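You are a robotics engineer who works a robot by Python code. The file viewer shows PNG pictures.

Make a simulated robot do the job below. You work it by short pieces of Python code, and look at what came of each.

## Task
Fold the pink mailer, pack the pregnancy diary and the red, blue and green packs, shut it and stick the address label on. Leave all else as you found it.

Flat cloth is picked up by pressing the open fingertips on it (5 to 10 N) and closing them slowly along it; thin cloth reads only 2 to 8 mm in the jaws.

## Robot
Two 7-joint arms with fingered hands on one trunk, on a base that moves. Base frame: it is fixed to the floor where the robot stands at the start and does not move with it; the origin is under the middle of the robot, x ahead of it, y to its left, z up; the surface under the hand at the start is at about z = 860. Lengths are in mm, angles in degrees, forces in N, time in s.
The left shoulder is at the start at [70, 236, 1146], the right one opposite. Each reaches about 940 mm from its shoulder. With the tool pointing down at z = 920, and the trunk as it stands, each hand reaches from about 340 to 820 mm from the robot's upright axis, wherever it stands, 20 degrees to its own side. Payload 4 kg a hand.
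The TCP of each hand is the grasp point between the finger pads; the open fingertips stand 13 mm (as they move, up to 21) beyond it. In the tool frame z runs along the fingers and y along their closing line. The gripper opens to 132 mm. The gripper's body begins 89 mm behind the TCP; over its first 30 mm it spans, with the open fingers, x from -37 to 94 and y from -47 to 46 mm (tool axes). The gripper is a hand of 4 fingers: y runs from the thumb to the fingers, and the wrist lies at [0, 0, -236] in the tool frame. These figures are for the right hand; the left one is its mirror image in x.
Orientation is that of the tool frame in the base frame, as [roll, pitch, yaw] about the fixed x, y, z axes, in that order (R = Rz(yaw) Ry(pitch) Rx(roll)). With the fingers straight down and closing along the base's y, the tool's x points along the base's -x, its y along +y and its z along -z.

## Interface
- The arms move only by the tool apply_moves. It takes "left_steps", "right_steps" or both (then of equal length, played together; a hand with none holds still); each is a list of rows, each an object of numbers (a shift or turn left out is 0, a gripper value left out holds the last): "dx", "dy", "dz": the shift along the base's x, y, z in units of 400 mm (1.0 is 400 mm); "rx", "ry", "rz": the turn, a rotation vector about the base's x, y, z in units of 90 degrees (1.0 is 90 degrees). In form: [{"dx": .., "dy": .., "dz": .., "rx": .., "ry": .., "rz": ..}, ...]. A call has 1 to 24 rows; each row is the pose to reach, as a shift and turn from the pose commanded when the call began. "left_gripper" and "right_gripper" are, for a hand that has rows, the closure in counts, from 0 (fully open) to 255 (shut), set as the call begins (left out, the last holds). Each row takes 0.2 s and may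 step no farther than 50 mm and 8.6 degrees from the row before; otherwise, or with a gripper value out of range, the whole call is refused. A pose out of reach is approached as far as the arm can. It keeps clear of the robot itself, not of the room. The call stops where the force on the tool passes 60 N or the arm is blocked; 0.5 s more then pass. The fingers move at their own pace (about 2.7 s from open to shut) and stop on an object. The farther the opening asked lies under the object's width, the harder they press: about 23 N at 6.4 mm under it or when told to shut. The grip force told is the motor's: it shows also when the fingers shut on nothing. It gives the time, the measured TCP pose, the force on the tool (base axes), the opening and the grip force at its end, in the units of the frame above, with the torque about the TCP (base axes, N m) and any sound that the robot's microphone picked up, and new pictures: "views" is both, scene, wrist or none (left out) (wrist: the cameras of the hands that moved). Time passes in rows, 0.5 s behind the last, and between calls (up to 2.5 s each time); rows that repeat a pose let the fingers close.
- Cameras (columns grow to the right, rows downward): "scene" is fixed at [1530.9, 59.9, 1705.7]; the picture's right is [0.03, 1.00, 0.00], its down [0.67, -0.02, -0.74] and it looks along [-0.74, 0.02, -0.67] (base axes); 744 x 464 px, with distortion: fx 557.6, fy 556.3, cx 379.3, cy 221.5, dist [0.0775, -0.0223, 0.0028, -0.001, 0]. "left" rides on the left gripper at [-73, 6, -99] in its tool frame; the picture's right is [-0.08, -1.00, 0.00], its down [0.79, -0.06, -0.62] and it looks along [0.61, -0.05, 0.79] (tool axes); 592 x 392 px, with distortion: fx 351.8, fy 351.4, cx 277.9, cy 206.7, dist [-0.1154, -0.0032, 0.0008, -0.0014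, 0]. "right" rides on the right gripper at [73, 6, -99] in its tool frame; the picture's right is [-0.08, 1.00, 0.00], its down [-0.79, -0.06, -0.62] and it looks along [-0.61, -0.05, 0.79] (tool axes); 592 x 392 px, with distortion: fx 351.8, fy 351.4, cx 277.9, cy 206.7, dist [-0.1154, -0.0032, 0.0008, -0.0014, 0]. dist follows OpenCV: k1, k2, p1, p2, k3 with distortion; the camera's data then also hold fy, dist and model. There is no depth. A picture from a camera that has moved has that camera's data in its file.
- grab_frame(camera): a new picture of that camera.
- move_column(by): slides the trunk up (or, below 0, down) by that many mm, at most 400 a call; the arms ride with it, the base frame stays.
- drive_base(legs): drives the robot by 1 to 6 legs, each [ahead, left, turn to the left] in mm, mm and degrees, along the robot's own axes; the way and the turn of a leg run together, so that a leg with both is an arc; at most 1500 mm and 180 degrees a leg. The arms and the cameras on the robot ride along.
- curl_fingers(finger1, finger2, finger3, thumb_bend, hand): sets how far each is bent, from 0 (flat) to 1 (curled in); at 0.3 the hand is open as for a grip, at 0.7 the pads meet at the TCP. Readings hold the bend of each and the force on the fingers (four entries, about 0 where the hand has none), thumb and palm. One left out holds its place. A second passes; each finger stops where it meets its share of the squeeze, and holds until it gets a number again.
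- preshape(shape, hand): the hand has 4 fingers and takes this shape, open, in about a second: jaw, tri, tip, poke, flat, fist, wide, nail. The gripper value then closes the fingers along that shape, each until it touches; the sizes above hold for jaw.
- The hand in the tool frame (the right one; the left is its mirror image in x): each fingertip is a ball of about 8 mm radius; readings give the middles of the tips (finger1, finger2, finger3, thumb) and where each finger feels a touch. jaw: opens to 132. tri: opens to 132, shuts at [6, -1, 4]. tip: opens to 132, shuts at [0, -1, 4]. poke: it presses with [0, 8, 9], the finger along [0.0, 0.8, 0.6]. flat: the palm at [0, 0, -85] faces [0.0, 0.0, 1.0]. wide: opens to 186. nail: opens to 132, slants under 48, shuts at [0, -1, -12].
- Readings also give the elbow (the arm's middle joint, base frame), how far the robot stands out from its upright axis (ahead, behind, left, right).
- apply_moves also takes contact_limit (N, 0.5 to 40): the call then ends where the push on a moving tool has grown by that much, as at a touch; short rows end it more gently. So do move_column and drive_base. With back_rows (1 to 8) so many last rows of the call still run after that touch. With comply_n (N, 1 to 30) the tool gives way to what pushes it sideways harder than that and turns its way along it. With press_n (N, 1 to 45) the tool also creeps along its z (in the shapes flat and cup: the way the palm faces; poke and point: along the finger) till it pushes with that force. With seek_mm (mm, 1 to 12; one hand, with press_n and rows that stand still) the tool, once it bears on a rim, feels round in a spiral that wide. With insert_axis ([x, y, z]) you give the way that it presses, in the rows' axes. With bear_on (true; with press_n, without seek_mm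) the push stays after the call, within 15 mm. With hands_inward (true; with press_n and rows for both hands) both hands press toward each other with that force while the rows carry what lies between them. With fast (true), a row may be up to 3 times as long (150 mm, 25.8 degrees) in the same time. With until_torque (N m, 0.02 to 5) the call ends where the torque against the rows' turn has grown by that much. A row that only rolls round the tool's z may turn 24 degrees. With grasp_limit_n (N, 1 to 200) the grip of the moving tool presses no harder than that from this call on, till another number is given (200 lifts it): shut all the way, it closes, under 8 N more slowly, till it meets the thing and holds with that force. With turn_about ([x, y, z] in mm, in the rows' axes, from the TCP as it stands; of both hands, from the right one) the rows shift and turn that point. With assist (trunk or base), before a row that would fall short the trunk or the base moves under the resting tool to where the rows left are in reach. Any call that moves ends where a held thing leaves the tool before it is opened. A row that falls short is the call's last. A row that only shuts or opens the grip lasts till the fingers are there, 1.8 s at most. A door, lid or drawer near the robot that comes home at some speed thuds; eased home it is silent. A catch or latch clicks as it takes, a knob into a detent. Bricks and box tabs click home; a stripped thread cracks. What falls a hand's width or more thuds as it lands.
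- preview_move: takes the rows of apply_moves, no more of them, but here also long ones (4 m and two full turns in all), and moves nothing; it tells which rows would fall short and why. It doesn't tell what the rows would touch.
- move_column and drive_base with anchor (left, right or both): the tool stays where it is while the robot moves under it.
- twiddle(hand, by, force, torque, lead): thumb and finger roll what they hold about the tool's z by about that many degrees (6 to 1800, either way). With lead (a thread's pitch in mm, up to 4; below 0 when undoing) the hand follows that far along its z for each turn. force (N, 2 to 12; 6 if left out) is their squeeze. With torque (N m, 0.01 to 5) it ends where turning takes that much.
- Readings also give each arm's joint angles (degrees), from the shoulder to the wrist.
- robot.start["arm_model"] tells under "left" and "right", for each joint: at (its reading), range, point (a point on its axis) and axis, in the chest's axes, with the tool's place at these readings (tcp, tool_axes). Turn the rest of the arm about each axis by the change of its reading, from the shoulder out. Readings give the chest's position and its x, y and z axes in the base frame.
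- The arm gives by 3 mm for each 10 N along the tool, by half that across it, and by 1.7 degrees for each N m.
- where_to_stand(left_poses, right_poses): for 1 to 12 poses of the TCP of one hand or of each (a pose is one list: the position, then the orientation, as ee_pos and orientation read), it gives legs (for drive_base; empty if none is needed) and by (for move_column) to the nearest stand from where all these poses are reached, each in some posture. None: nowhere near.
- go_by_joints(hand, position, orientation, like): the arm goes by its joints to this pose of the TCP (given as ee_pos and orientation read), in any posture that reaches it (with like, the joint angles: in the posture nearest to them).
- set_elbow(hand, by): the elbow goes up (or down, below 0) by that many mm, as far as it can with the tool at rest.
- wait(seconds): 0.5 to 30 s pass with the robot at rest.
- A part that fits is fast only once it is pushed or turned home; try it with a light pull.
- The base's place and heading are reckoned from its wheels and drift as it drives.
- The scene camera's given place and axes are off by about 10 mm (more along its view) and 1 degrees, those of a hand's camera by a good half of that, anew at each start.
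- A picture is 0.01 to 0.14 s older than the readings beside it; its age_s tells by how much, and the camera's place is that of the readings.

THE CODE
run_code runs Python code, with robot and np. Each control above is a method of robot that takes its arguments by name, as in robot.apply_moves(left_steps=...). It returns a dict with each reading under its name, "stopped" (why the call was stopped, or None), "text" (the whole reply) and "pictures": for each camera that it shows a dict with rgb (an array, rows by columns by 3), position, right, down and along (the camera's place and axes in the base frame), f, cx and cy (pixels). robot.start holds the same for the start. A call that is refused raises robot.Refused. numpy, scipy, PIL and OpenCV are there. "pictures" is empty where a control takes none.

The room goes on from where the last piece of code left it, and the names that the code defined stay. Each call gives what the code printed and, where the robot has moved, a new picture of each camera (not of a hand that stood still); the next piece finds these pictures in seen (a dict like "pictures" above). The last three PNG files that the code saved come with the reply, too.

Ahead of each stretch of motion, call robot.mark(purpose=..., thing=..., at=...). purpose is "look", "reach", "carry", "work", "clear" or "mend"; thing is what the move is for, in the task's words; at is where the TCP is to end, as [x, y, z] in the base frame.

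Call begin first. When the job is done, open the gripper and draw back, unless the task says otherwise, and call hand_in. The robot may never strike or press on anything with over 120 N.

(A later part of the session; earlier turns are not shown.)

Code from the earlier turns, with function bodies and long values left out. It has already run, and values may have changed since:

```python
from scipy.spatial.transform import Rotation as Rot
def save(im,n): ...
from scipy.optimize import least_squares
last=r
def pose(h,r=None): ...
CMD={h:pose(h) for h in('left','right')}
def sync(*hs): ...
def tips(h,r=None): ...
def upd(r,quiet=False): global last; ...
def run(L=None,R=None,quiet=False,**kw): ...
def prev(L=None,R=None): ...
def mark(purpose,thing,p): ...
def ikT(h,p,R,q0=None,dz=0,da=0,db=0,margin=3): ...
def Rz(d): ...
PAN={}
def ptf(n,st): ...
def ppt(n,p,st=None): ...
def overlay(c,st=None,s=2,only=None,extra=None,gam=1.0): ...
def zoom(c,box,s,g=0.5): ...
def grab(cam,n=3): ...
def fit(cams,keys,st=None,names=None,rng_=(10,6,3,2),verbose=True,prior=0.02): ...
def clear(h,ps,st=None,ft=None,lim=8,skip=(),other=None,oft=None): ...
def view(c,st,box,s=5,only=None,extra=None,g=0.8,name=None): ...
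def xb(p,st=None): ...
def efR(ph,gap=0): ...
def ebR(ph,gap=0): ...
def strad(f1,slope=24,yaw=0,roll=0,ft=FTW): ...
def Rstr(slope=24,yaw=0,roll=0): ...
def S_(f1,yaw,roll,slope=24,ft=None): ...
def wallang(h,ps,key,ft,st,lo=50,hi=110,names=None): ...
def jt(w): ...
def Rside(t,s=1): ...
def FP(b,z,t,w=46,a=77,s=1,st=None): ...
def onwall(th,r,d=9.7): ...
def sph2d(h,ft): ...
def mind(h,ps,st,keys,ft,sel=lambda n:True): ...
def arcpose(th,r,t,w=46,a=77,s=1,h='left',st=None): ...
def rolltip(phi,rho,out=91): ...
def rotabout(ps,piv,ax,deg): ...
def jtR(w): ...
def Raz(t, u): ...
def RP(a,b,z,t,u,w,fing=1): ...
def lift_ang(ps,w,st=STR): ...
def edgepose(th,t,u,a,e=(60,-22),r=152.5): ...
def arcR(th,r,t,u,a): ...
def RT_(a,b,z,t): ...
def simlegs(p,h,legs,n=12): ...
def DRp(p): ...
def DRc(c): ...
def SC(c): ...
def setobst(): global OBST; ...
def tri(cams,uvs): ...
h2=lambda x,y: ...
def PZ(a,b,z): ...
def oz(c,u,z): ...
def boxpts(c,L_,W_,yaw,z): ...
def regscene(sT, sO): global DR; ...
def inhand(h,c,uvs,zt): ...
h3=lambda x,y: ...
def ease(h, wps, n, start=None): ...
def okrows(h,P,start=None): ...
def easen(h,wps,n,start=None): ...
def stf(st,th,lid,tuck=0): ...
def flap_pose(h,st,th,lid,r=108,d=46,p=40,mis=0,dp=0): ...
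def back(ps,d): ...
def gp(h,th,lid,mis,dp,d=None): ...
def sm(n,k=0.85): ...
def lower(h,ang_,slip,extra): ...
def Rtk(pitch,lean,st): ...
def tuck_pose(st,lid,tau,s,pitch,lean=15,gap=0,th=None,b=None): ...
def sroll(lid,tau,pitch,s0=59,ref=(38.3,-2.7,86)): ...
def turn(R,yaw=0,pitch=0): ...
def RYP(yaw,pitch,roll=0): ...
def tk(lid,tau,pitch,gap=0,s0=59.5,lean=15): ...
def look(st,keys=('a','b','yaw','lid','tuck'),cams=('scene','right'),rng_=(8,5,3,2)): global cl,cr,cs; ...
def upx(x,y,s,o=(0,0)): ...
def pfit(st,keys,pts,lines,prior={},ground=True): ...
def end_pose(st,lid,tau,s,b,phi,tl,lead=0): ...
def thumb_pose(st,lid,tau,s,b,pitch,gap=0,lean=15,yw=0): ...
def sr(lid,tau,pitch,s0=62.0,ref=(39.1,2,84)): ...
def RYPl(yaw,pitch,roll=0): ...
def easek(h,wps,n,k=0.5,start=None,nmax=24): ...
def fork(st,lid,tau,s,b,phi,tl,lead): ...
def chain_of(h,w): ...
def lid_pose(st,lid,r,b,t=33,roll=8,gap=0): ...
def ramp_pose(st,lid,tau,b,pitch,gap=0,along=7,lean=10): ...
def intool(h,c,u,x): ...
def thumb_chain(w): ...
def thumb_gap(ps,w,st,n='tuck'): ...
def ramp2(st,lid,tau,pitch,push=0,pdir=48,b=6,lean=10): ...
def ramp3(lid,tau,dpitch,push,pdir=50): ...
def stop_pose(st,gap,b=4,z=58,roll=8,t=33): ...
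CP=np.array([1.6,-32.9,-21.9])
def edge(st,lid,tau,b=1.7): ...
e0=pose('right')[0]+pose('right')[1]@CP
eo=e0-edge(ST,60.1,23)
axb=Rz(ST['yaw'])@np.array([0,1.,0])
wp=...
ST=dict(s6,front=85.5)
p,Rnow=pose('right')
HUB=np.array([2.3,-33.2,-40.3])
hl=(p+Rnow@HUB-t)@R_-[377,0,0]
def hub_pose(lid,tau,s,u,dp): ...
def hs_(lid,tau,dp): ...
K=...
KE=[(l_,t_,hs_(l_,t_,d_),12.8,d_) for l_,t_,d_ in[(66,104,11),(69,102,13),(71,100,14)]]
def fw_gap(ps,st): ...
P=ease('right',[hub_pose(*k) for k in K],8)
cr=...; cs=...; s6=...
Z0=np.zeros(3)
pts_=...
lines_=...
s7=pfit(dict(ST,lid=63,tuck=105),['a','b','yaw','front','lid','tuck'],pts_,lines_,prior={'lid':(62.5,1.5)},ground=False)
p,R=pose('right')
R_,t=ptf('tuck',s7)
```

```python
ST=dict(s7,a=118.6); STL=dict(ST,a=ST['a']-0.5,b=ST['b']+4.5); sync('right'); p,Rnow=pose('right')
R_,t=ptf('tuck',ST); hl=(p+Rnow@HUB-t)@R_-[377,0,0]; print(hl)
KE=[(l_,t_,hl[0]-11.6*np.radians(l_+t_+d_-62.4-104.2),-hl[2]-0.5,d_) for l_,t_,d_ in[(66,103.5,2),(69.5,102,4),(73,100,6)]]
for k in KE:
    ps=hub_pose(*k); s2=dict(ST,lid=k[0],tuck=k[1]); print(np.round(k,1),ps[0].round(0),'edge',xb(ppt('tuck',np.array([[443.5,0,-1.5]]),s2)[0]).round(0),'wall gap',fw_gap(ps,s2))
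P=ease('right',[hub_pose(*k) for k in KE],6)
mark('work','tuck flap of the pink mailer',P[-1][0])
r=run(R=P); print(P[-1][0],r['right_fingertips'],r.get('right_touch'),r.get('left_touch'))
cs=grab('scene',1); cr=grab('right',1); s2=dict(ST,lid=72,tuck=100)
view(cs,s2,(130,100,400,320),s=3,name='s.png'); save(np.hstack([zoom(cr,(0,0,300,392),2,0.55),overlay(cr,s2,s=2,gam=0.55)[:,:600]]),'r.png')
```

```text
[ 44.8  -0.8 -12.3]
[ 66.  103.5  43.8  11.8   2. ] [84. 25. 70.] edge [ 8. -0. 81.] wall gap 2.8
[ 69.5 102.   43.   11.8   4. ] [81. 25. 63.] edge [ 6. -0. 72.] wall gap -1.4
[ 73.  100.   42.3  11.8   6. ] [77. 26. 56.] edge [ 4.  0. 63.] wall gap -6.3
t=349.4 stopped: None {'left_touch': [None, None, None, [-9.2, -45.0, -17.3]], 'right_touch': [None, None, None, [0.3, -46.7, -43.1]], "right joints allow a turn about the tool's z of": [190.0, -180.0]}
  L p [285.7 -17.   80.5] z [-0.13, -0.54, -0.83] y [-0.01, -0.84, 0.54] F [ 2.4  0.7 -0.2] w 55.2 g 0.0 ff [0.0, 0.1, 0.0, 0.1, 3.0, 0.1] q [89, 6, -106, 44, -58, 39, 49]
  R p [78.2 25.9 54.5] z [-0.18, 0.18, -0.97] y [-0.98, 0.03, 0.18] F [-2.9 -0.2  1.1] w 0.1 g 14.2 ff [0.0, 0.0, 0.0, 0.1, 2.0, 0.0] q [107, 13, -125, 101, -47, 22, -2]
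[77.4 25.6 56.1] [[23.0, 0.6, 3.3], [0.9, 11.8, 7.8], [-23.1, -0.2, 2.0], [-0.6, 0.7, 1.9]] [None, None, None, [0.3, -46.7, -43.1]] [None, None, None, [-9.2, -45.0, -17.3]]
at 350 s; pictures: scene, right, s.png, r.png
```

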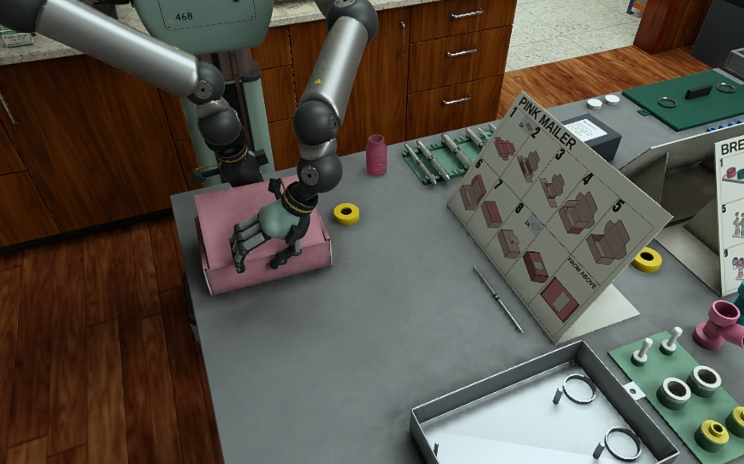

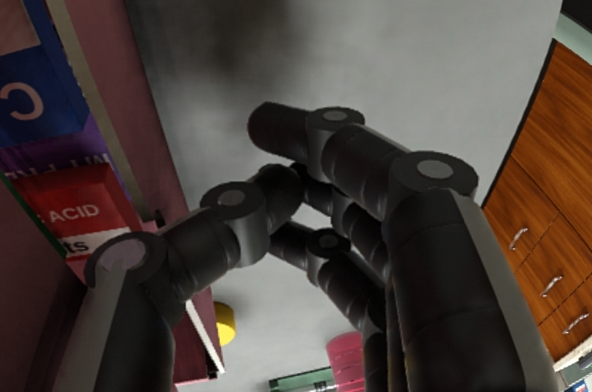

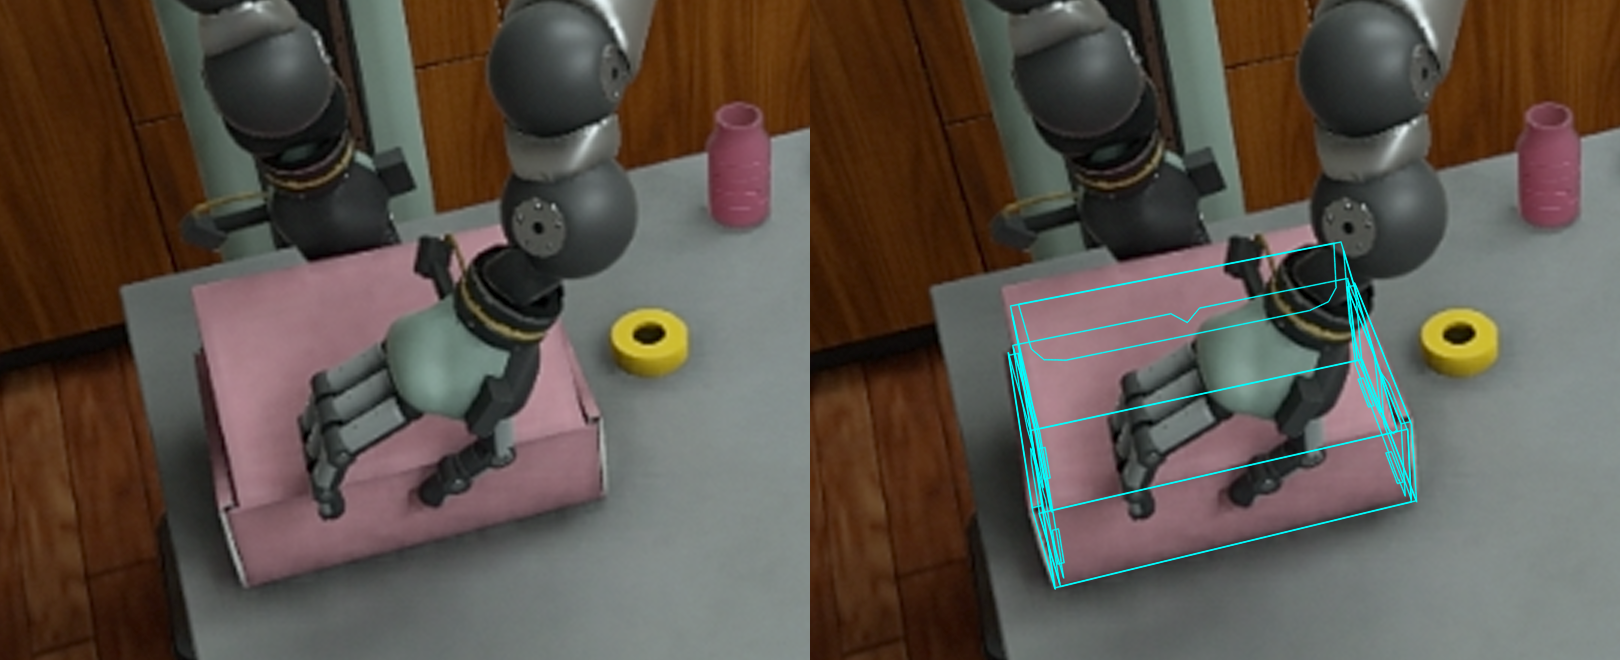

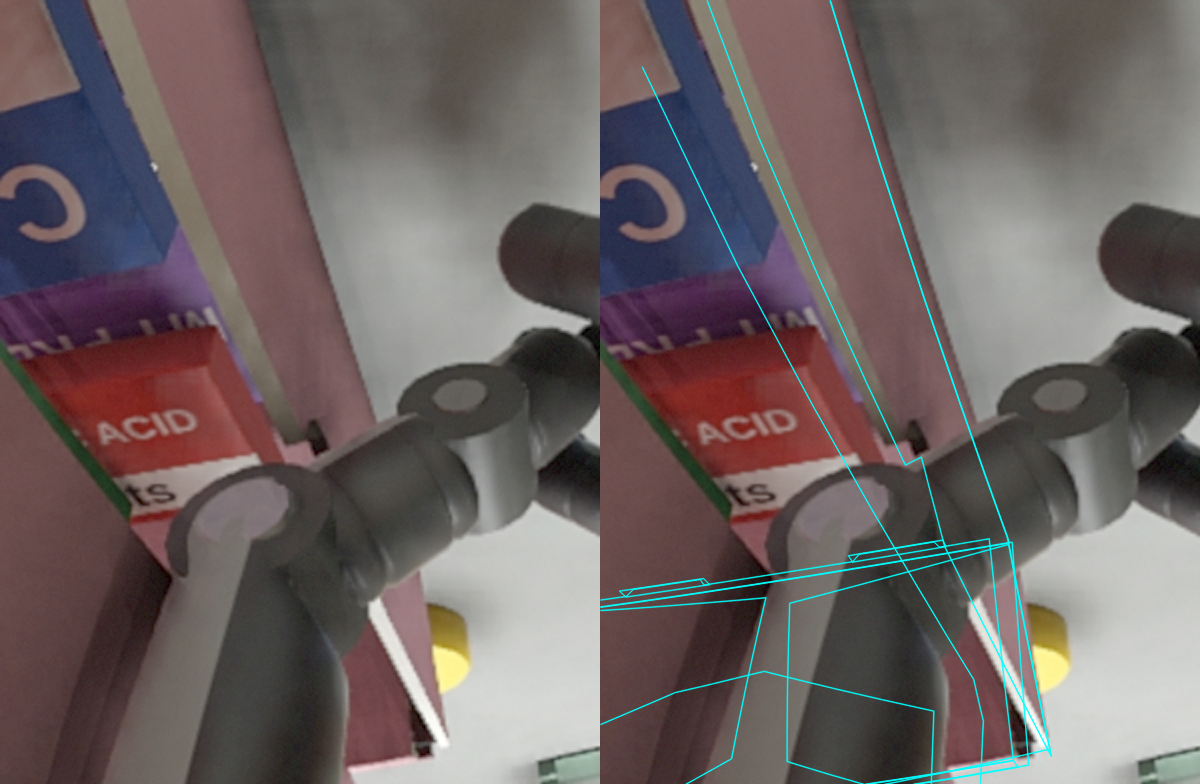

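```python
pts_=[(cs,Z0,'lid',(377,-110,-1.5),upx(193,289,3,(130,100))),(cs,Z0,'back',(153.5,-117,-1.5),upx(247,587,3,(130,100))),(cs,Z0,'back',(153.5,117,-1.5),upx(604,496,3,(130,100))),(cs,Z0,'back',(227.5,-117,-1.5),upx(229,513,3,(130,100))),(cs,Z0,'back',(227.5,117,-1.5),upx(598,426,3,(130,100)))]
lines_=[(cr,Z0,'tuck',(444,-1.5),upx(*u,2)) for u in[(2,357),(65,440),(132,525)]]+[(cr,Z0,'front',(-74,1.5),upx(*u,2)) for u in[(85,20),(180,228),(370,610)]]+[(cr,Z0,'front',(0,-1.5),upx(*u,2)) for u in[(252,10),(365,390)]]
s7=pfit(dict(ST,lid=62,tuck=105),['a','b','yaw','front','lid','tuck'],pts_,lines_,prior={'lid':(62.3,1.5)},ground=False)
p,R=pose('right'); R_,t=ptf('tuck',s7); print('touch',((p+R@np.array([0.3,-46.7,-43.1])-t)@R_-[377,0,0]).round(1),'edge',xb(ppt('tuck',np.array([[444,0,-1.5]]),s7),s7))
ST=dict(s7); STL=dict(ST,a=ST['a']-0.5,b=ST['b']+4.5); sync()
pL,RL_=pose('left'); THL=np.array(last['left_fingertips'][3]); th0=pL+RL_@THL; print('thumb tip',xb(th0,STL),last['left_bend'])
R_,t=ptf('back',STL); print('in back frame',((th0-t)@R_).round(1))
FT=[[-23,74,5],[0,74,5],[23,74,5],list(THL)]
def lpose(yw,t_,ro,d=(0,0,0)):
    R=Rz(STL['yaw']+yw)@Rot.from_rotvec([0,np.radians(ro),0]).as_matrix()@Rside(t_,1)
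    return th0+Rz(STL['yaw'])@np.array(d,float)-R@THL,R
R_,t=ptf('lid',STL)
for yw,t_,ro in [(0,33,6),(-20,35,0),(-30,36,-4),(-36,37,-6),(-42,39,-8),(-48,41,-8)]:
    ps=lpose(yw,t_,ro); q,ep,er,pp_=ikT('left',*ps); f=((ps[0]+np.array(FT)@ps[1].T-t)@R_-[227.5,0,0]).round(0)
    print(yw,t_,ro,np.round(q).astype(int),round(ep),f[:2].tolist(),clear('left',ps,STL,FT,lim=10,other=CMD['right'],oft=last['right_fingertips'],skip=('dfL','dfR')))
```

```text
{'a': 116.7, 'b': 15.3, 'yaw': -3.9, 'front': 85.2, 'lid': 62.6, 'tuck': 105.7} [ 0.1 -0.3  1.2  0.2 -1.1  1.2  0.2  0.2 -0.2  0.4 -0.4 -0.1  0.7  1.3 -0.9 -0.4 -0.7  2.4  0.2]
touch [66.6  2.3  3. ] edge [[10.4  0.  88.3]]
thumb tip [169.7   3.5  57.5] [0.53, 0.53, 0.54, 0.53]
in back frame [209.4   3.5 -13. ]
0 33 6 [  89    6 -106   44  -57   39   49] 0 [[26.0, -90.0, -34.0], [5.0, -90.0, -44.0]] back/thumb:1.4 lid/thumb:1.4 back/thumb.tip:2.5
-20 35 0 [  91    1 -118   37  -54   55   31] 0 [[58.0, -74.0, -16.0], [39.0, -82.0, -28.0]] back/thumb.tip:2.5 back/thumb:5.0 lid/f1.tip:6.9
-30 36 -4 [  91   -1 -124   35  -50   62   23] 0 [[71.0, -61.0, -8.0], [55.0, -72.0, -20.0]] lid/f1.tip:-1.4 back/thumb.tip:2.5 lid/f1:5.5 back/thumb:6.4
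-36 37 -6 [  91   -3 -129   32  -46   68   19] 0 [[78.0, -51.0, -5.0], [63.0, -64.0, -16.0]] lid/f1.tip:-4.8 lid/f1:2.3 back/thumb.tip:2.5 lid/f2.tip:6.7 back/thumb:7.1
-42 39 -8 [  89   -5 -135   26  -41   78   17] 0 [[84.0, -39.0, -4.0], [71.0, -54.0, -15.0]] lid/f1.tip:-6.0 lid/f1:1.1 back/thumb.tip:2.5 lid/f2.tip:5.4 back/thumb:7.9
-48 41 -8 [  86   -7 -144   18  -20   89   30] 0 [[88.0, -28.0, -5.0], [76.0, -45.0, -15.0]] lid/f1.tip:-4.7 back/thumb.tip:2.5 lid/f1:2.6 lid/f2.tip:5.8 back/thumb:8.7
at 350 s; pictures: none, as the robot has not moved
```

```python
mark('reach','lid of the pink mailer',lpose(-28,37,-3)[0])
r=upd(robot.curl_fingers(finger1=0.3,finger2=0.3,finger3=0.3,hand='left')); print(r['left_fingertips'])
FT=np.array(r['left_fingertips']); THL=FT[3].copy()
tp=(-28,36.5,-3.0); ps=lpose(*tp,d=(-2,0,0)); R_,t=ptf('lid',STL); f1l=(ps[0]+ps[1]@FT[0]-t)@R_; print('f1 in lid frame',(f1l-[227.5,0,0]).round(1))
def press_pose(lid,x0,wall=-2):
    R_,t=ptf('lid',dict(STL,lid=lid)); tg=t+R_@np.array([f1l[0]-8.6*np.radians(lid-STL['lid']),f1l[1],-10.1])
    def res(x):
        ps=lpose(x[0],x[1],x[2],d=(wall,x[3],x[4])); return np.r_[3*(ps[0]+ps[1]@FT[0]-tg),(x[:3]-np.array(tp))*[0.5,0.5,0.4],x[3]*0.6,x[4]*0.3]
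    x=least_squares(res,x0).x; return lpose(x[0],x[1],x[2],d=(wall,x[3],x[4])),x
x=np.r_[tp,0,0]; PP=[]
for lid in (62.6,66,70,73,76.5):
    ps,x=press_pose(lid,x); PP.append(ps); q,ep,er,pp_=ikT('left',*ps); print(lid,x.round(1),ps[0].round(0),np.round(q).astype(int),clear('left',ps,dict(STL,lid=lid),FT,lim=8,other=CMD['right'],oft=last['right_fingertips'],skip=('dfL','dfR')))
wp=[lpose(-14,35.5,1.5,d=(-1.5,0,0)),lpose(-27,38,-2.5,d=(-2,0,0))]+PP
PL=ease('left',wp,14); print(okrows('left',PL)); print([round(float(((b_[0]+b_[1]@FT[0]-t)@R_)[2]),1) for b_ in PL])
pr_=prev(L=PL)
```

```text
t=351.9 stopped: None {'left_mean force': [2.92, 1.3, -0.02], 'left_touch': [None, None, None, [-9.1, -43.5, -16.9]], 'right_mean force': [-2.27, -1.25, 1.11], 'right_touch': [None, None, None, [-0.6, -47.2, -43.2]]}
  L p [285.6 -17.2  80.4] z [-0.13, -0.54, -0.83] y [-0.01, -0.84, 0.54] F [ 2.9 -0.3  1.2] w 74.8 g 1.7 ff [0.0, 0.1, 0.1, 0.0, 3.2, 0.1] q [89, 6, -106, 44, -58, 39, 49]
  R p [78.1 25.9 54.4] z [-0.18, 0.18, -0.97] y [-0.98, 0.03, 0.18] F [-2.5  0.1  1. ] w 0.1 g 14.4 ff [0.1, 0.0, 0.0, 0.1, 2.6, 0.0] q [107, 13, -125, 101, -47, 22, -2]
[[-22.8, 48.7, 5.1], [-0.2, 48.4, 5.0], [23.6, 49.5, 6.2], [0.0, -37.3, 1.9]]
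f1 in lid frame [ 53.9 -47.3  -1.1]
62.6 [-26.6  39.1  -0.    0.4   3.2] [270. -12.  86.] [  90   -4 -128   28  -49   71   28] back/thumb.tip:0.3 lid/f1.tip:0.4 back/thumb:3.9
66 [-27.1  38.2  -1.    0.3   2. ] [269. -12.  84.] [  90   -3 -126   31  -50   67   26] back/thumb.tip:0.4 lid/f1.tip:0.5 back/thumb:4.0
70 [-27.6  37.2  -2.1   0.2   0.4] [268. -12.  82.] [  91   -1 -124   34  -51   63   25] back/thumb.tip:0.5 lid/f1.tip:0.5 back/thumb:4.1
73 [-27.9  36.5  -2.9   0.2  -0.8] [268. -12.  80.] [  91    0 -123   36  -51   61   25] lid/f1.tip:0.5 back/thumb.tip:0.6 back/thumb:4.2
76.5 [-28.2  35.7  -3.7   0.2  -2.5] [267. -12.  78.] [  91    1 -121   38  -51   58   24] lid/f1.tip:0.5 back/thumb.tip:0.7 back/thumb:4.3 lid/f2.tip:7.6
True
[-20.7, -20.0, -18.9, -17.0, -14.5, -11.4, -8.8, -6.5, -4.5, -8.5, -4.9, -0.9, 1.4, 2.6]
every row is in reach
left fingertips at the last pose, as now bent (base frame): [[727.0, -190.0, 962.0], [750.0, -193.0, 962.0], [773.0, -198.0, 964.0], [767.0, -122.0, 914.0]]
at 353 s; pictures: scene, left
```

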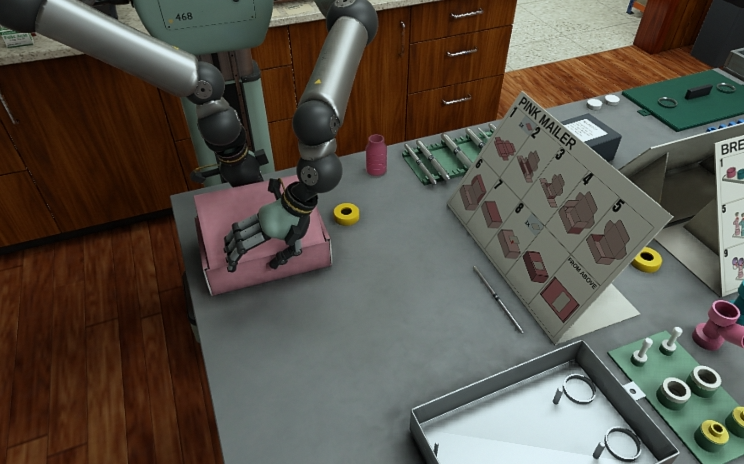

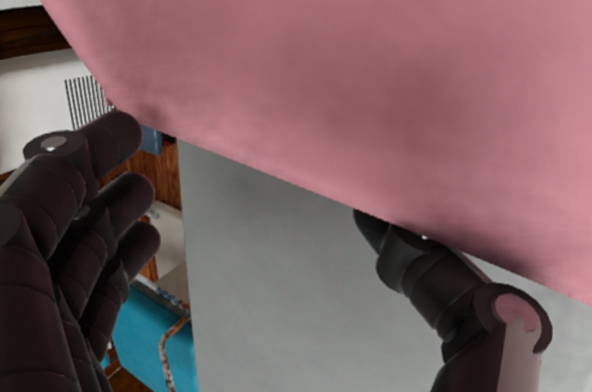

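```python
cl=grab('left',1); p,R=pose('left')
ex=np.array([p+R@np.array([x_,y_,5.]) for x_ in(-23,0,23) for y_ in(48.7,60,74)])
save(overlay(cl,STL,s=2,gam=0.7,only=['lid'],extra=ex),'l.png'); print(r['left_bend'])
```

```text
[0.45, 0.45, 0.45, 0.53]
at 355 s; pictures: l.png
```

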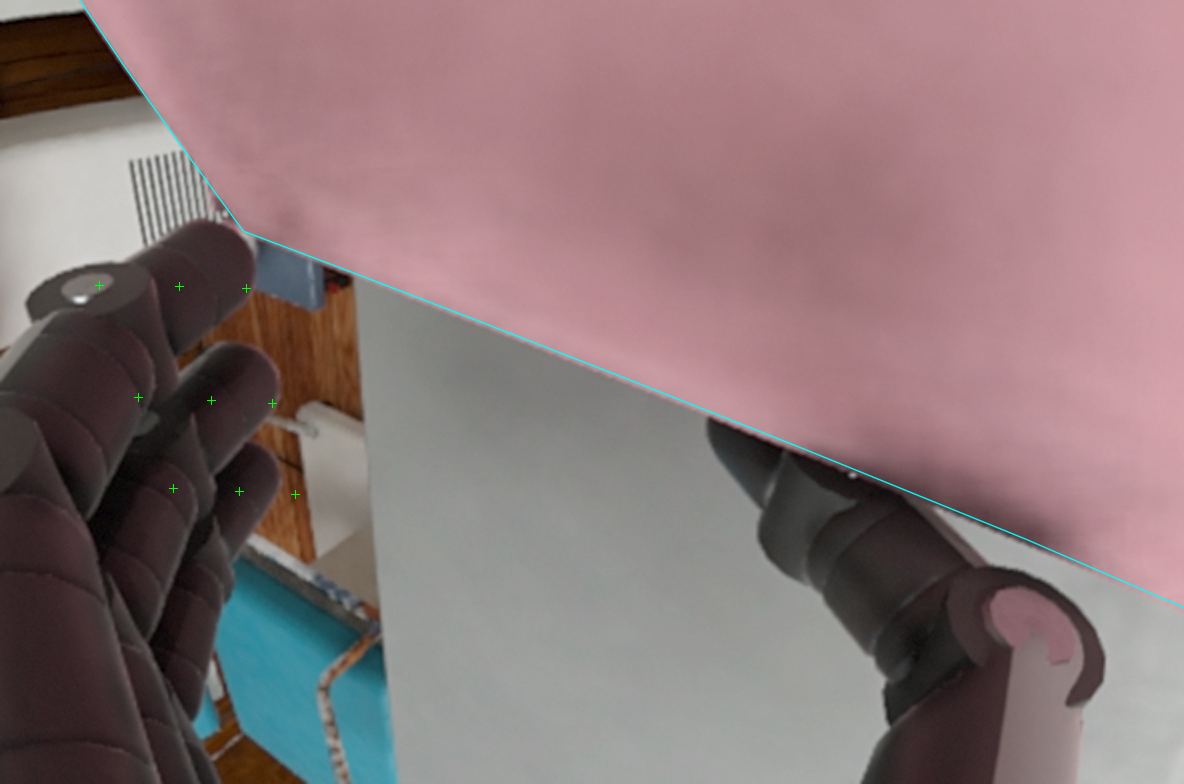

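```python
THL=np.array([0,-37.5,3.0]); th0=pose('left')[0]+pose('left')[1]@THL
R_,t=ptf('lid',STL); tp=(-27,40,-3.5)
ps=lpose(*tp,d=(-2,0,1)); q,ep,er,pp_=ikT('left',*ps); print(np.round(q))
for y_ in (56,65,74): print(y_,((ps[0]+ps[1]@np.array([-23,y_,5.])-t)@R_-[227.5,0,0]).round(1))
PL=ease('left',[lpose(-13,37.5,1.5,d=(-1.5,0,0.5)),ps],7)
if 'every row' in prev(L=PL)['text']:
    mark('reach','lid of the pink mailer',ps[0])
    r=run(L=PL); print(r['left_fingertips'],r['left_bend'],r.get('left_touch'),r.get('right_touch'))
```

```text
[  90.    2. -121.   36.  -50.   62.   25.]
56 [ 60.5 -48.5  -9.8]
65 [ 66.4 -54.5 -13. ]
74 [ 72.3 -60.5 -16.2]
every row is in reach
left fingertips at the last pose, as now bent (base frame): [[727.0, -192.0, 976.0], [750.0, -195.0, 977.0], [772.0, -204.0, 982.0], [766.0, -121.0, 918.0]]
t=358.1 stopped: None {'left_touch': [None, None, None, [-7.4, -34.3, 5.3]], 'right_touch': [None, None, None, [-0.5, -47.0, -44.9]], "left joints allow a turn about the tool's z of": [240.0, -160.0]}
  L p [267.3  -9.9  84.8] z [-0.29, -0.58, -0.76] y [-0.42, -0.64, 0.64] F [ 3.9 -1.3  0.7] w 90.1 g 1.5 ff [0.0, 0.0, 0.0, 0.0, 3.2, 0.0] q [91, 3, -120, 38, -48, 61, 26]
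  R p [77.9 25.9 54.4] z [-0.18, 0.18, -0.97] y [-0.98, 0.03, 0.18] F [-2.6 -0.1  1.4] w 0.1 g 13.8 ff [0.0, 0.0, 0.1, 0.0, 2.6, 0.1] q [107, 13, -125, 101, -47, 22, -2]
[[-23.4, 65.0, 7.5], [0.7, 63.7, 6.3], [22.9, 73.1, 5.6], [-0.5, -37.4, 3.0]] [0.35, 0.36, 0.31, 0.46] [None, None, None, [-7.4, -34.3, 5.3]] [None, None, None, [-0.5, -47.0, -44.9]]
at 358 s; pictures: scene, left
```

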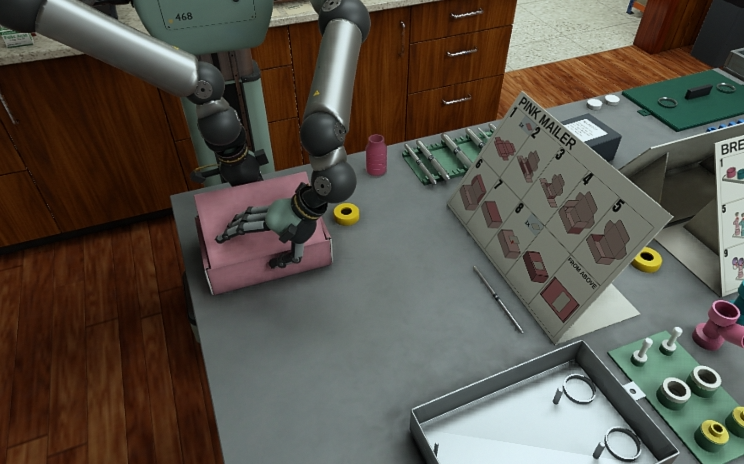

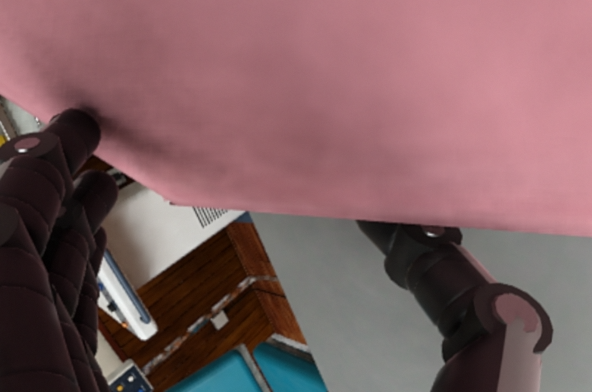

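```python
print({k:(v[0],np.round(v[1],1) if v[1] is not None else None) for k,v in PAN.items() if k in('lid','tuck','back','front','dfL','dfR')})
print(PAN['tuck'][3],PAN['lid'][3],PAN['front'][3])
cs=grab('scene',3); cr=grab('right',3); cl=grab('left',3)
save(zoom(cs,(130,60,430,300),3,0.8),'s.png'); save(overlay(cr,ST,s=2,gam=0.7),'r.png'); save(overlay(cl,STL,s=2,gam=0.7),'l.png')
```

```text
{'front': ('base', array([0., 0., 0.])), 'back': ('base', array([153.5,   0. ,   0. ])), 'lid': ('back', array([227.5,   0. ,   0. ])), 'tuck': ('lid', array([377.,   0.,   0.])), 'dfL': ('lid', array([  0., 110.,   0.])), 'dfR': ('lid', array([   0., -110.,    0.]))}
[[ 377.   105.     0. ]
 [ 425.   105.     0. ]
 [ 439.    99.     0. ]
 [ 444.5   85.     0. ]
 [ 444.5  -85.     0. ]
 [ 439.   -99.     0. ]
 [ 425.  -105.     0. ]
 [ 377.  -105.     0. ]] [[ 227.5  110.     0. ]
 [ 377.   110.     0. ]
 [ 377.  -110.     0. ]
 [ 227.5 -110.     0. ]] [[   0.  117.    0.]
 [ -74.  117.    0.]
 [ -74.   10.    0.]
 [ -64.    0.    0.]
 [ -74.  -10.    0.]
 [ -74. -117.    0.]
 [   0. -117.    0.]]
at 363 s; pictures: s.png, r.png, l.png
```

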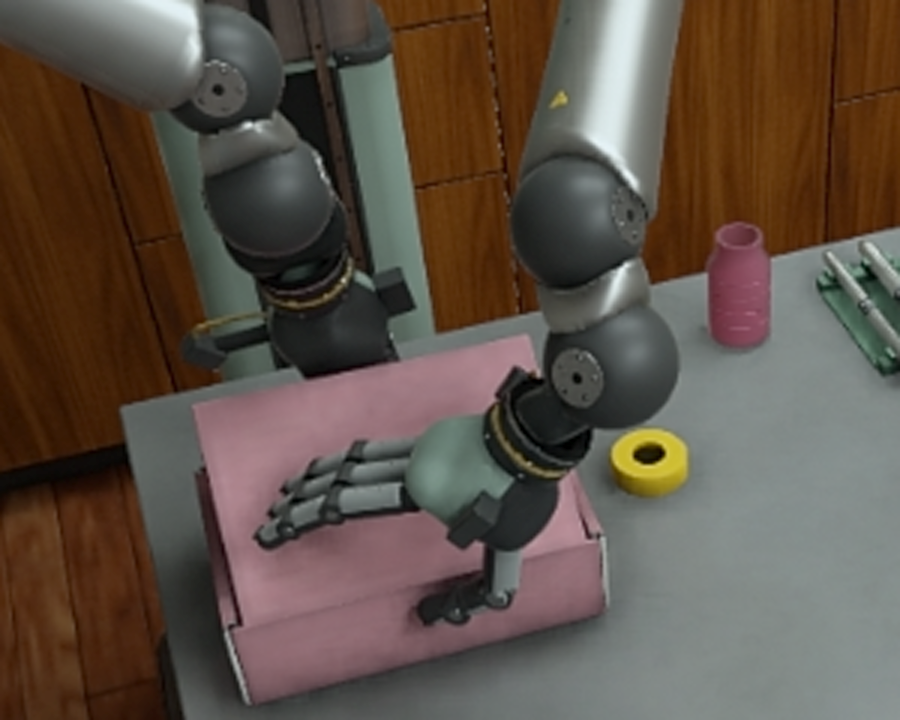

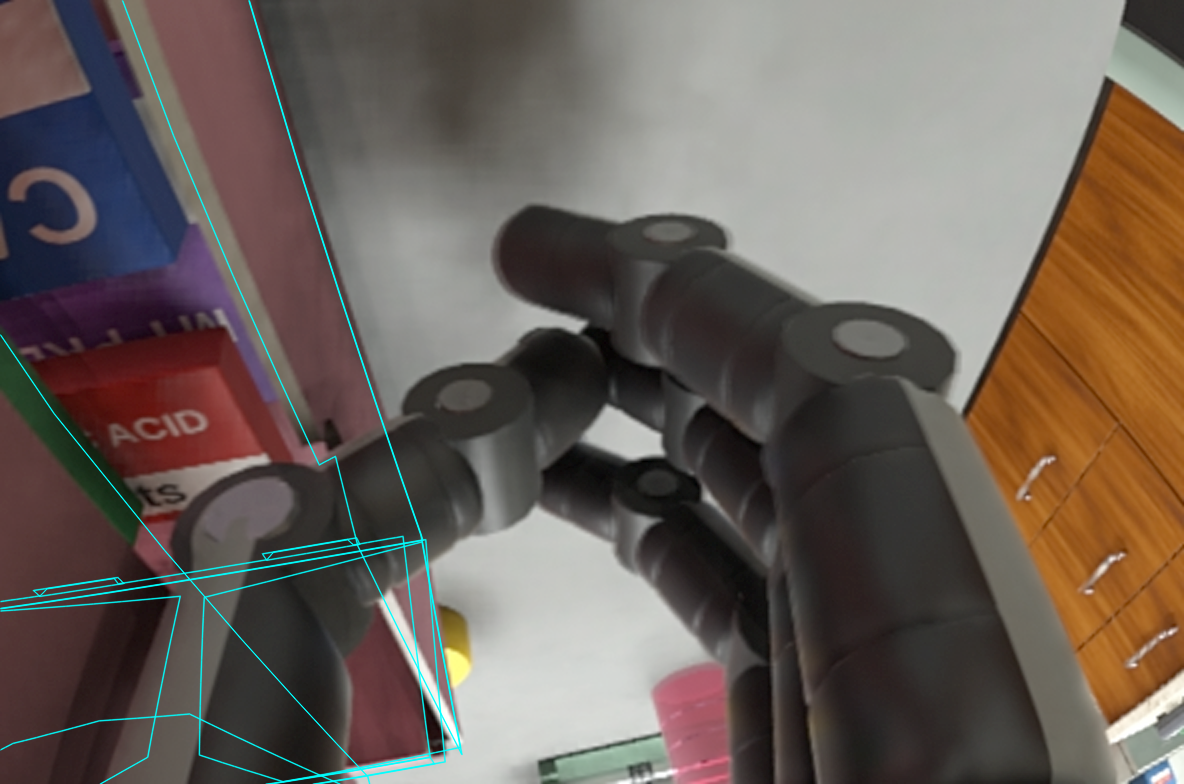

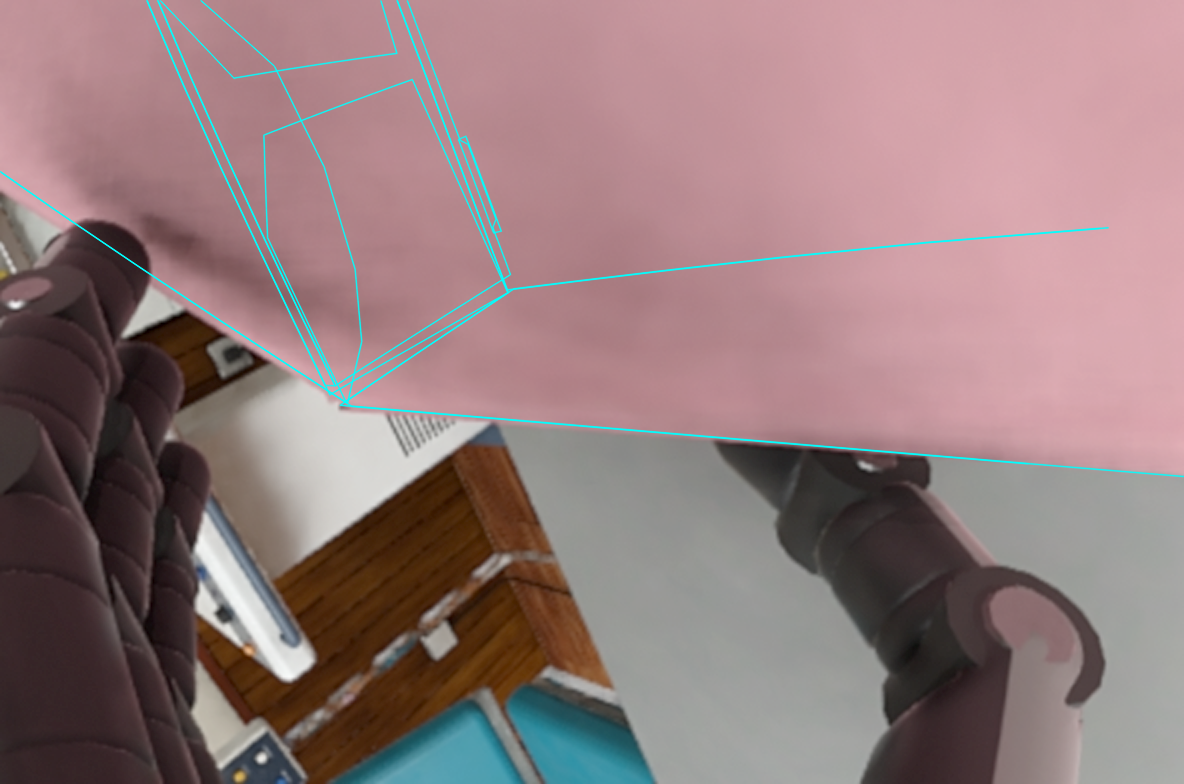

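```python
r=robot.wait(seconds=0.5) if False else last
FT=np.array(last['left_fingertips']); print(FT, THL, tp, th0, f1l)
R_,t=ptf('lid',STL)
for i,x in enumerate(tips('left')): print(i,((x-t)@R_-[227.5,0,0]).round(1), xb(x,STL).round(1))
print(CMD['left'][0],pose('left')[0],CMD['right'][0],pose('right')[0])
f1l=(tips('left')[0]-t)@R_
x=np.array(list(tp)+[0,1.])
for lid in (64,68,72,76.5,82,88,94):
    ps,x=press_pose(lid,x); s_=dict(STL,lid=lid-3,tuck=100)
    print(lid,ps[0].round(1),x.round(1),[ (((ps[0]+ps[1]@f-ptf('lid',dict(STL,lid=lid))[1])@ptf('lid',dict(STL,lid=lid))[0])-[227.5,0,0]).round(0).tolist() for f in FT[:3]])
    print('   ',clear('left',ps,s_,ft=FT,lim=4))
for lid,tk,d in ((62.6,105.7,(0,0,0)),(68,101,(-3,0,2)),(72.5,95,(-7,0,4)),(72.5,95,(-12,0,4))):
    s_=dict(ST,lid=lid,tuck=tk); ps=(CMD['right'][0]+Rz(ST['yaw'])@np.array(d),CMD['right'][1])
    print(lid,xb(ppt('tuck',[[444.5,0,0],[377,0,0]],s_)).round(1).tolist(),clear('right',ps,s_,ft=np.array(last['right_fingertips']),lim=6))
```

```text
[[-23.4  65.    7.5]
 [  0.7  63.7   6.3]
 [ 22.9  73.1   5.6]
 [ -0.5 -37.4   3. ]] [  0.  -37.5   3. ] (-27, 40, -3.5) [285.6  12.7  57.6] [281.4 -47.3  -1.1]
0 [ 67.1 -56.5 -10.4] [105.4 -56.5 119.5]
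1 [ 48.7 -65.8 -23.1] [127.6 -65.8 121.1]
2 [ 38.7 -81.6 -38.3] [144.  -81.6 129. ]
3 [-16.1   3.8  11.4] [165.8   3.8  58.4]
[268.5  -9.3  84.9] [267.3  -9.9  84.8] [78.2 25.9 54.5] [77.9 25.9 54.4]
64 [267.6 -10.   84.8] [-27.5  39.   -4.6  -0.7   1.3] [[67.0, -57.0, -10.0], [49.0, -66.0, -23.0], [39.0, -82.0, -38.0]]
    lid/f1.tip:-3.0 back/thumb.tip:-0.3 back/thumb:3.3
68 [266.6 -10.1  82.5] [-28.1  37.8  -5.9  -0.8  -0.4] [[66.0, -57.0, -10.0], [47.0, -66.0, -22.0], [37.0, -82.0, -36.0]]
    lid/f1.tip:-2.9 back/thumb.tip:-0.2 back/thumb:3.5
72 [265.8 -10.2  79.9] [-28.6  36.7  -7.   -0.8  -2.3] [[66.0, -57.0, -10.0], [46.0, -66.0, -21.0], [35.0, -83.0, -35.0]]
    lid/f1.tip:-2.9 back/thumb.tip:-0.1 back/thumb:3.6
76.5 [265.  -10.2  76.9] [-29.   35.5  -8.1  -0.8  -4.7] [[65.0, -57.0, -10.0], [45.0, -67.0, -20.0], [34.0, -83.0, -33.0]]
    lid/f1.tip:-2.8 back/thumb.tip:0.1 back/thumb:3.7
82 [264.3 -10.   72.8] [-29.5  34.2  -9.2  -0.5  -8.1] [[64.0, -57.0, -10.0], [44.0, -67.0, -18.0], [31.0, -83.0, -31.0]]
    lid/f1.tip:-2.8 back/thumb.tip:0.3 back/thumb:3.9
88 [263.8  -9.7  67.9] [-29.7  32.9 -10.1   0.1 -12.2] [[63.0, -57.0, -10.0], [42.0, -67.0, -17.0], [29.0, -84.0, -27.0]]
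    lid/f1.tip:-2.7 back/thumb.tip:0.5
94 [263.5  -9.2  62.8] [-29.6  31.8 -10.5   0.9 -16.8] [[62.0, -57.0, -10.0], [41.0, -67.0, -15.0], [26.0, -84.0, -24.0]]
    lid/f1.tip:-2.6 back/thumb.tip:0.8 lid/f2.tip:3.0
62.6 [[11.7, -0.0, 87.5], [29.2, -0.0, 152.7]] front/thumb:-10.8 tuck/thumb:-2.5 tuck/body:0.2 lid/body:1.0
68 [[5.9, 0.0, 74.9], [22.6, 0.0, 140.3]] front/thumb:-7.7 tuck/thumb:-2.9 lid/body:1.9 tuck/body:1.9 lid/thumb:4.9
72.5 [[-0.4, 0.0, 64.5], [18.0, 0.0, 129.5]] front/thumb:-3.6 tuck/thumb:-1.6 lid/thumb:5.6
72.5 [[-0.4, 0.0, 64.5], [18.0, 0.0, 129.5]] front/thumb:-1.2 tuck/thumb:3.2
at 363 s; pictures: none, as the robot has not moved
```

```python
x=np.array(list(tp)+[0,1.]); L=[];Rr=[]
p0,R0=CMD['right']
for s in sm(10,0.6):
    ps,x=press_pose(62.6+s*(77-62.6),x); L.append(ps)
    Rr.append((p0+Rz(ST['yaw'])@np.array([-6,0,3.5])*s**1.6,R0))
xP=x.copy()
mark('work','pink mailer lid: press it down, tuck behind the front wall',L[-1][0])
r=run(L=L,R=Rr,contact_limit=16)
cs=grab('scene',3); cr=grab('right',3); cl=grab('left',3)
s_=dict(ST,lid=72.5,tuck=97)
save(zoom(cs,(130,60,430,300),3,0.8),'s.png'); save(overlay(cr,s_,s=2,gam=0.7,only=['front','tuck']),'r.png'); save(overlay(cl,dict(STL,lid=72.5),s=2,gam=0.7,only=['lid']),'l.png')
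print(last['left_fingertips'],last['left_touch'],last['right_touch'])
```

```text
t=365.4 stopped: None {'left_touch': [[-26.4, 79.4, 6.7], None, None, None], 'right_touch': [None, None, None, [1.1, -47.0, -39.1]], "left joints allow a turn about the tool's z of": [230.0, -180.0], "right joints allow a turn about the tool's z of": [180.0, -180.0]}
  L p [263.3 -11.   76.5] z [-0.22, -0.56, -0.8] y [-0.5, -0.64, 0.58] F [3.4 0.3 3.5] w 105.3 g 2.4 ff [4.5, 0.0, 0.0, 0.0, 0.0, 0.0] q [91, 8, -115, 49, -49, 49, 24]
  R p [70.9 25.8 56.3] z [-0.18, 0.18, -0.97] y [-0.98, 0.03, 0.19] F [-1.5  0.4 -1.1] w 0.1 g 14.0 ff [0.1, 0.1, 0.1, 0.0, 1.8, 0.1] q [108, 13, -124, 102, -47, 22, -1]
[[-23.4, 79.9, 2.2], [0.4, 73.8, 4.9], [24.2, 74.2, 4.9], [-0.5, -37.4, 3.0]] [[-26.4, 79.4, 6.7], None, None, None] [None, None, None, [1.1, -47.0, -39.1]]
at 368 s; pictures: scene, right, left, s.png, r.png, l.png
```

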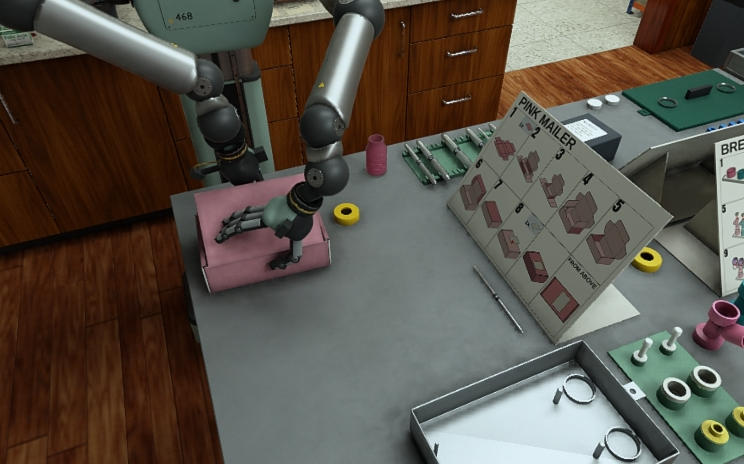

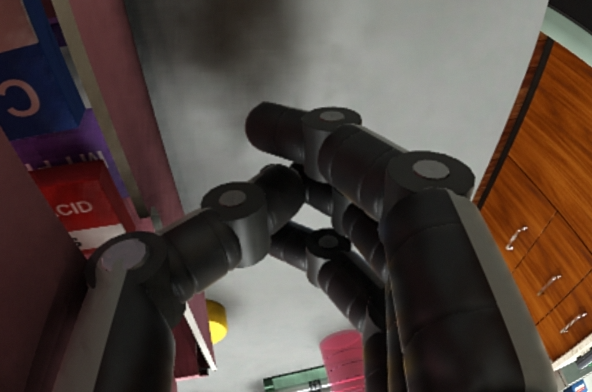

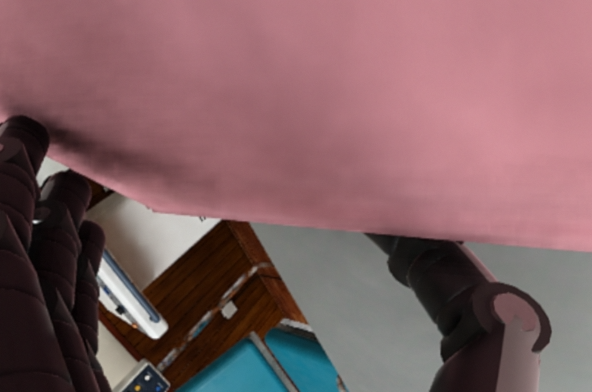

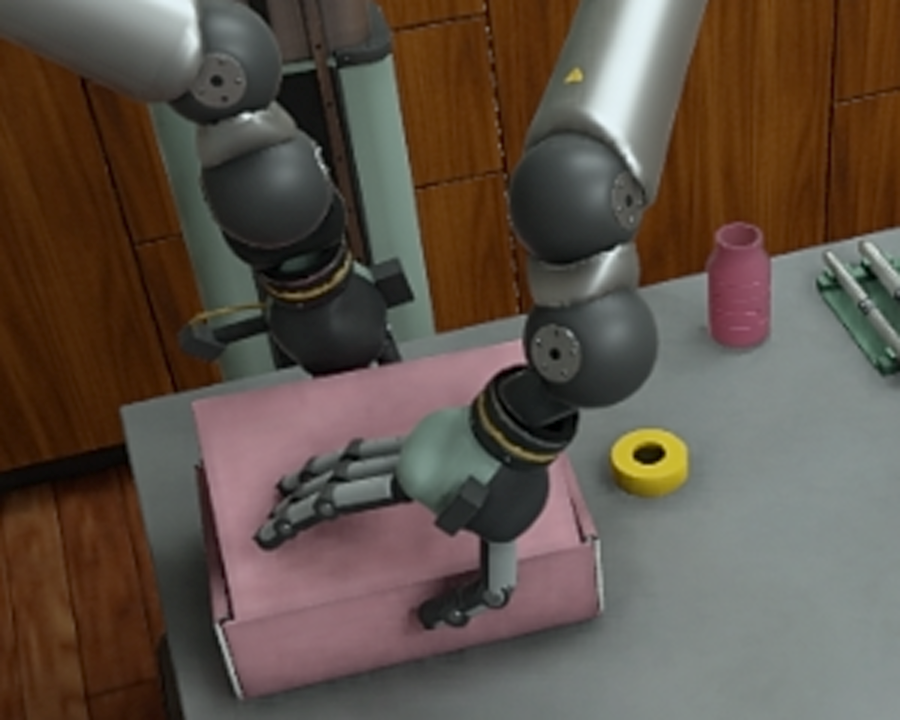

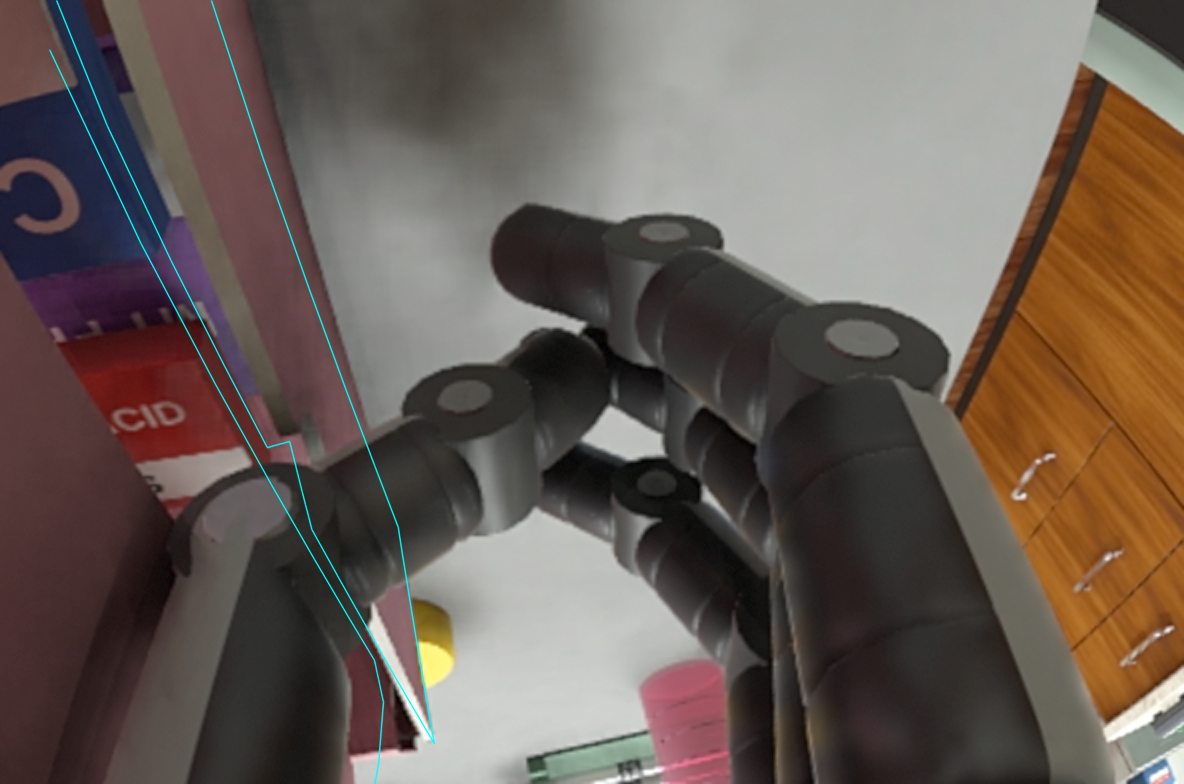

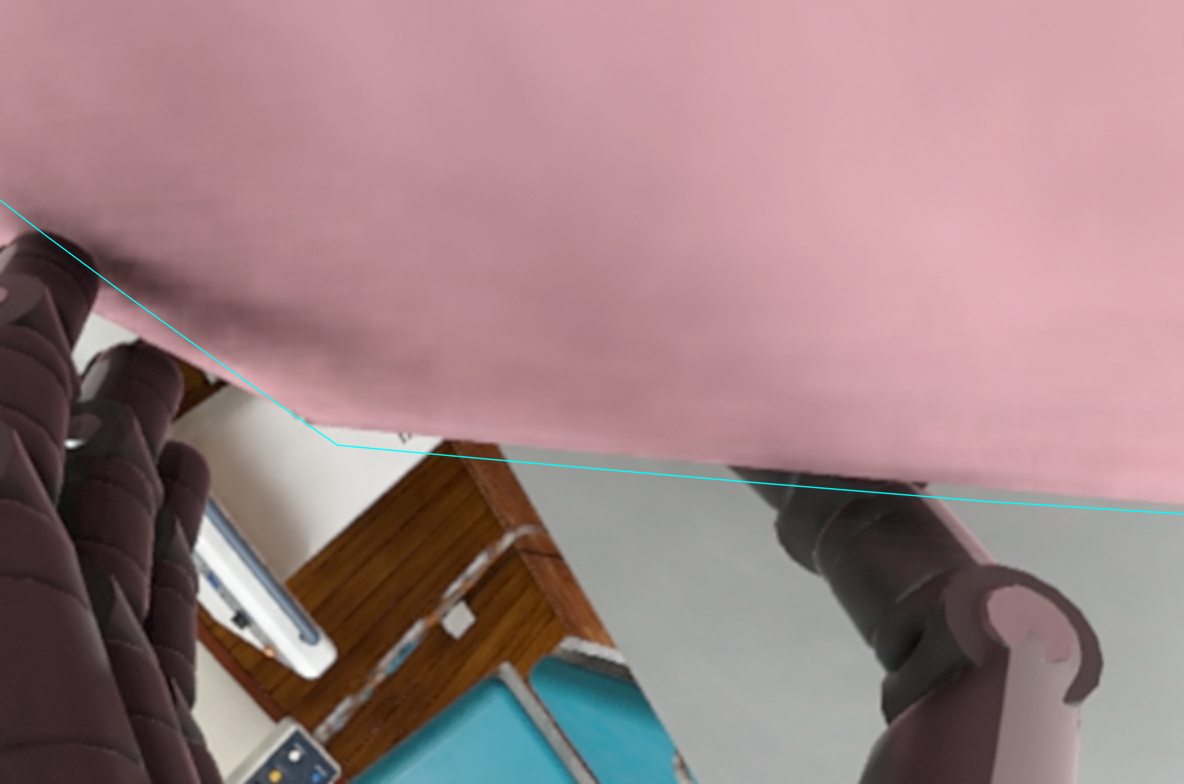

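```python
s1=fit([cs,cr],['a','b','yaw','lid','tuck'],dict(ST,a=ST['a']-4,b=ST['b']-3,lid=66,tuck=104),names=['front','back','lid','tuck','outL','outR'],rng_=(8,5,3,2))
view(cs,s1,(160,140,360,310),s=5,name='s.png'); save(overlay(cr,s1,s=2,gam=0.7,only=['front','tuck','lid']),'r.png')
save(overlay(cl,dict(s1,a=s1['a']-0.5,b=s1['b']+4.5),s=2,gam=0.7,only=['lid']),'l.png')
print(xb(ppt('tuck',[[444.5,0,0],[377,0,0]],s1),s1).round(1))
```

```text
{'a': 113.2, 'b': 15.6, 'yaw': -4.8, 'lid': 58.9, 'tuck': 104.0} n 240 med 0.25
[[ 10.9   0.   97.6]
 [ 34.4   0.  160.9]]
at 368 s; pictures: s.png, r.png, l.png
```

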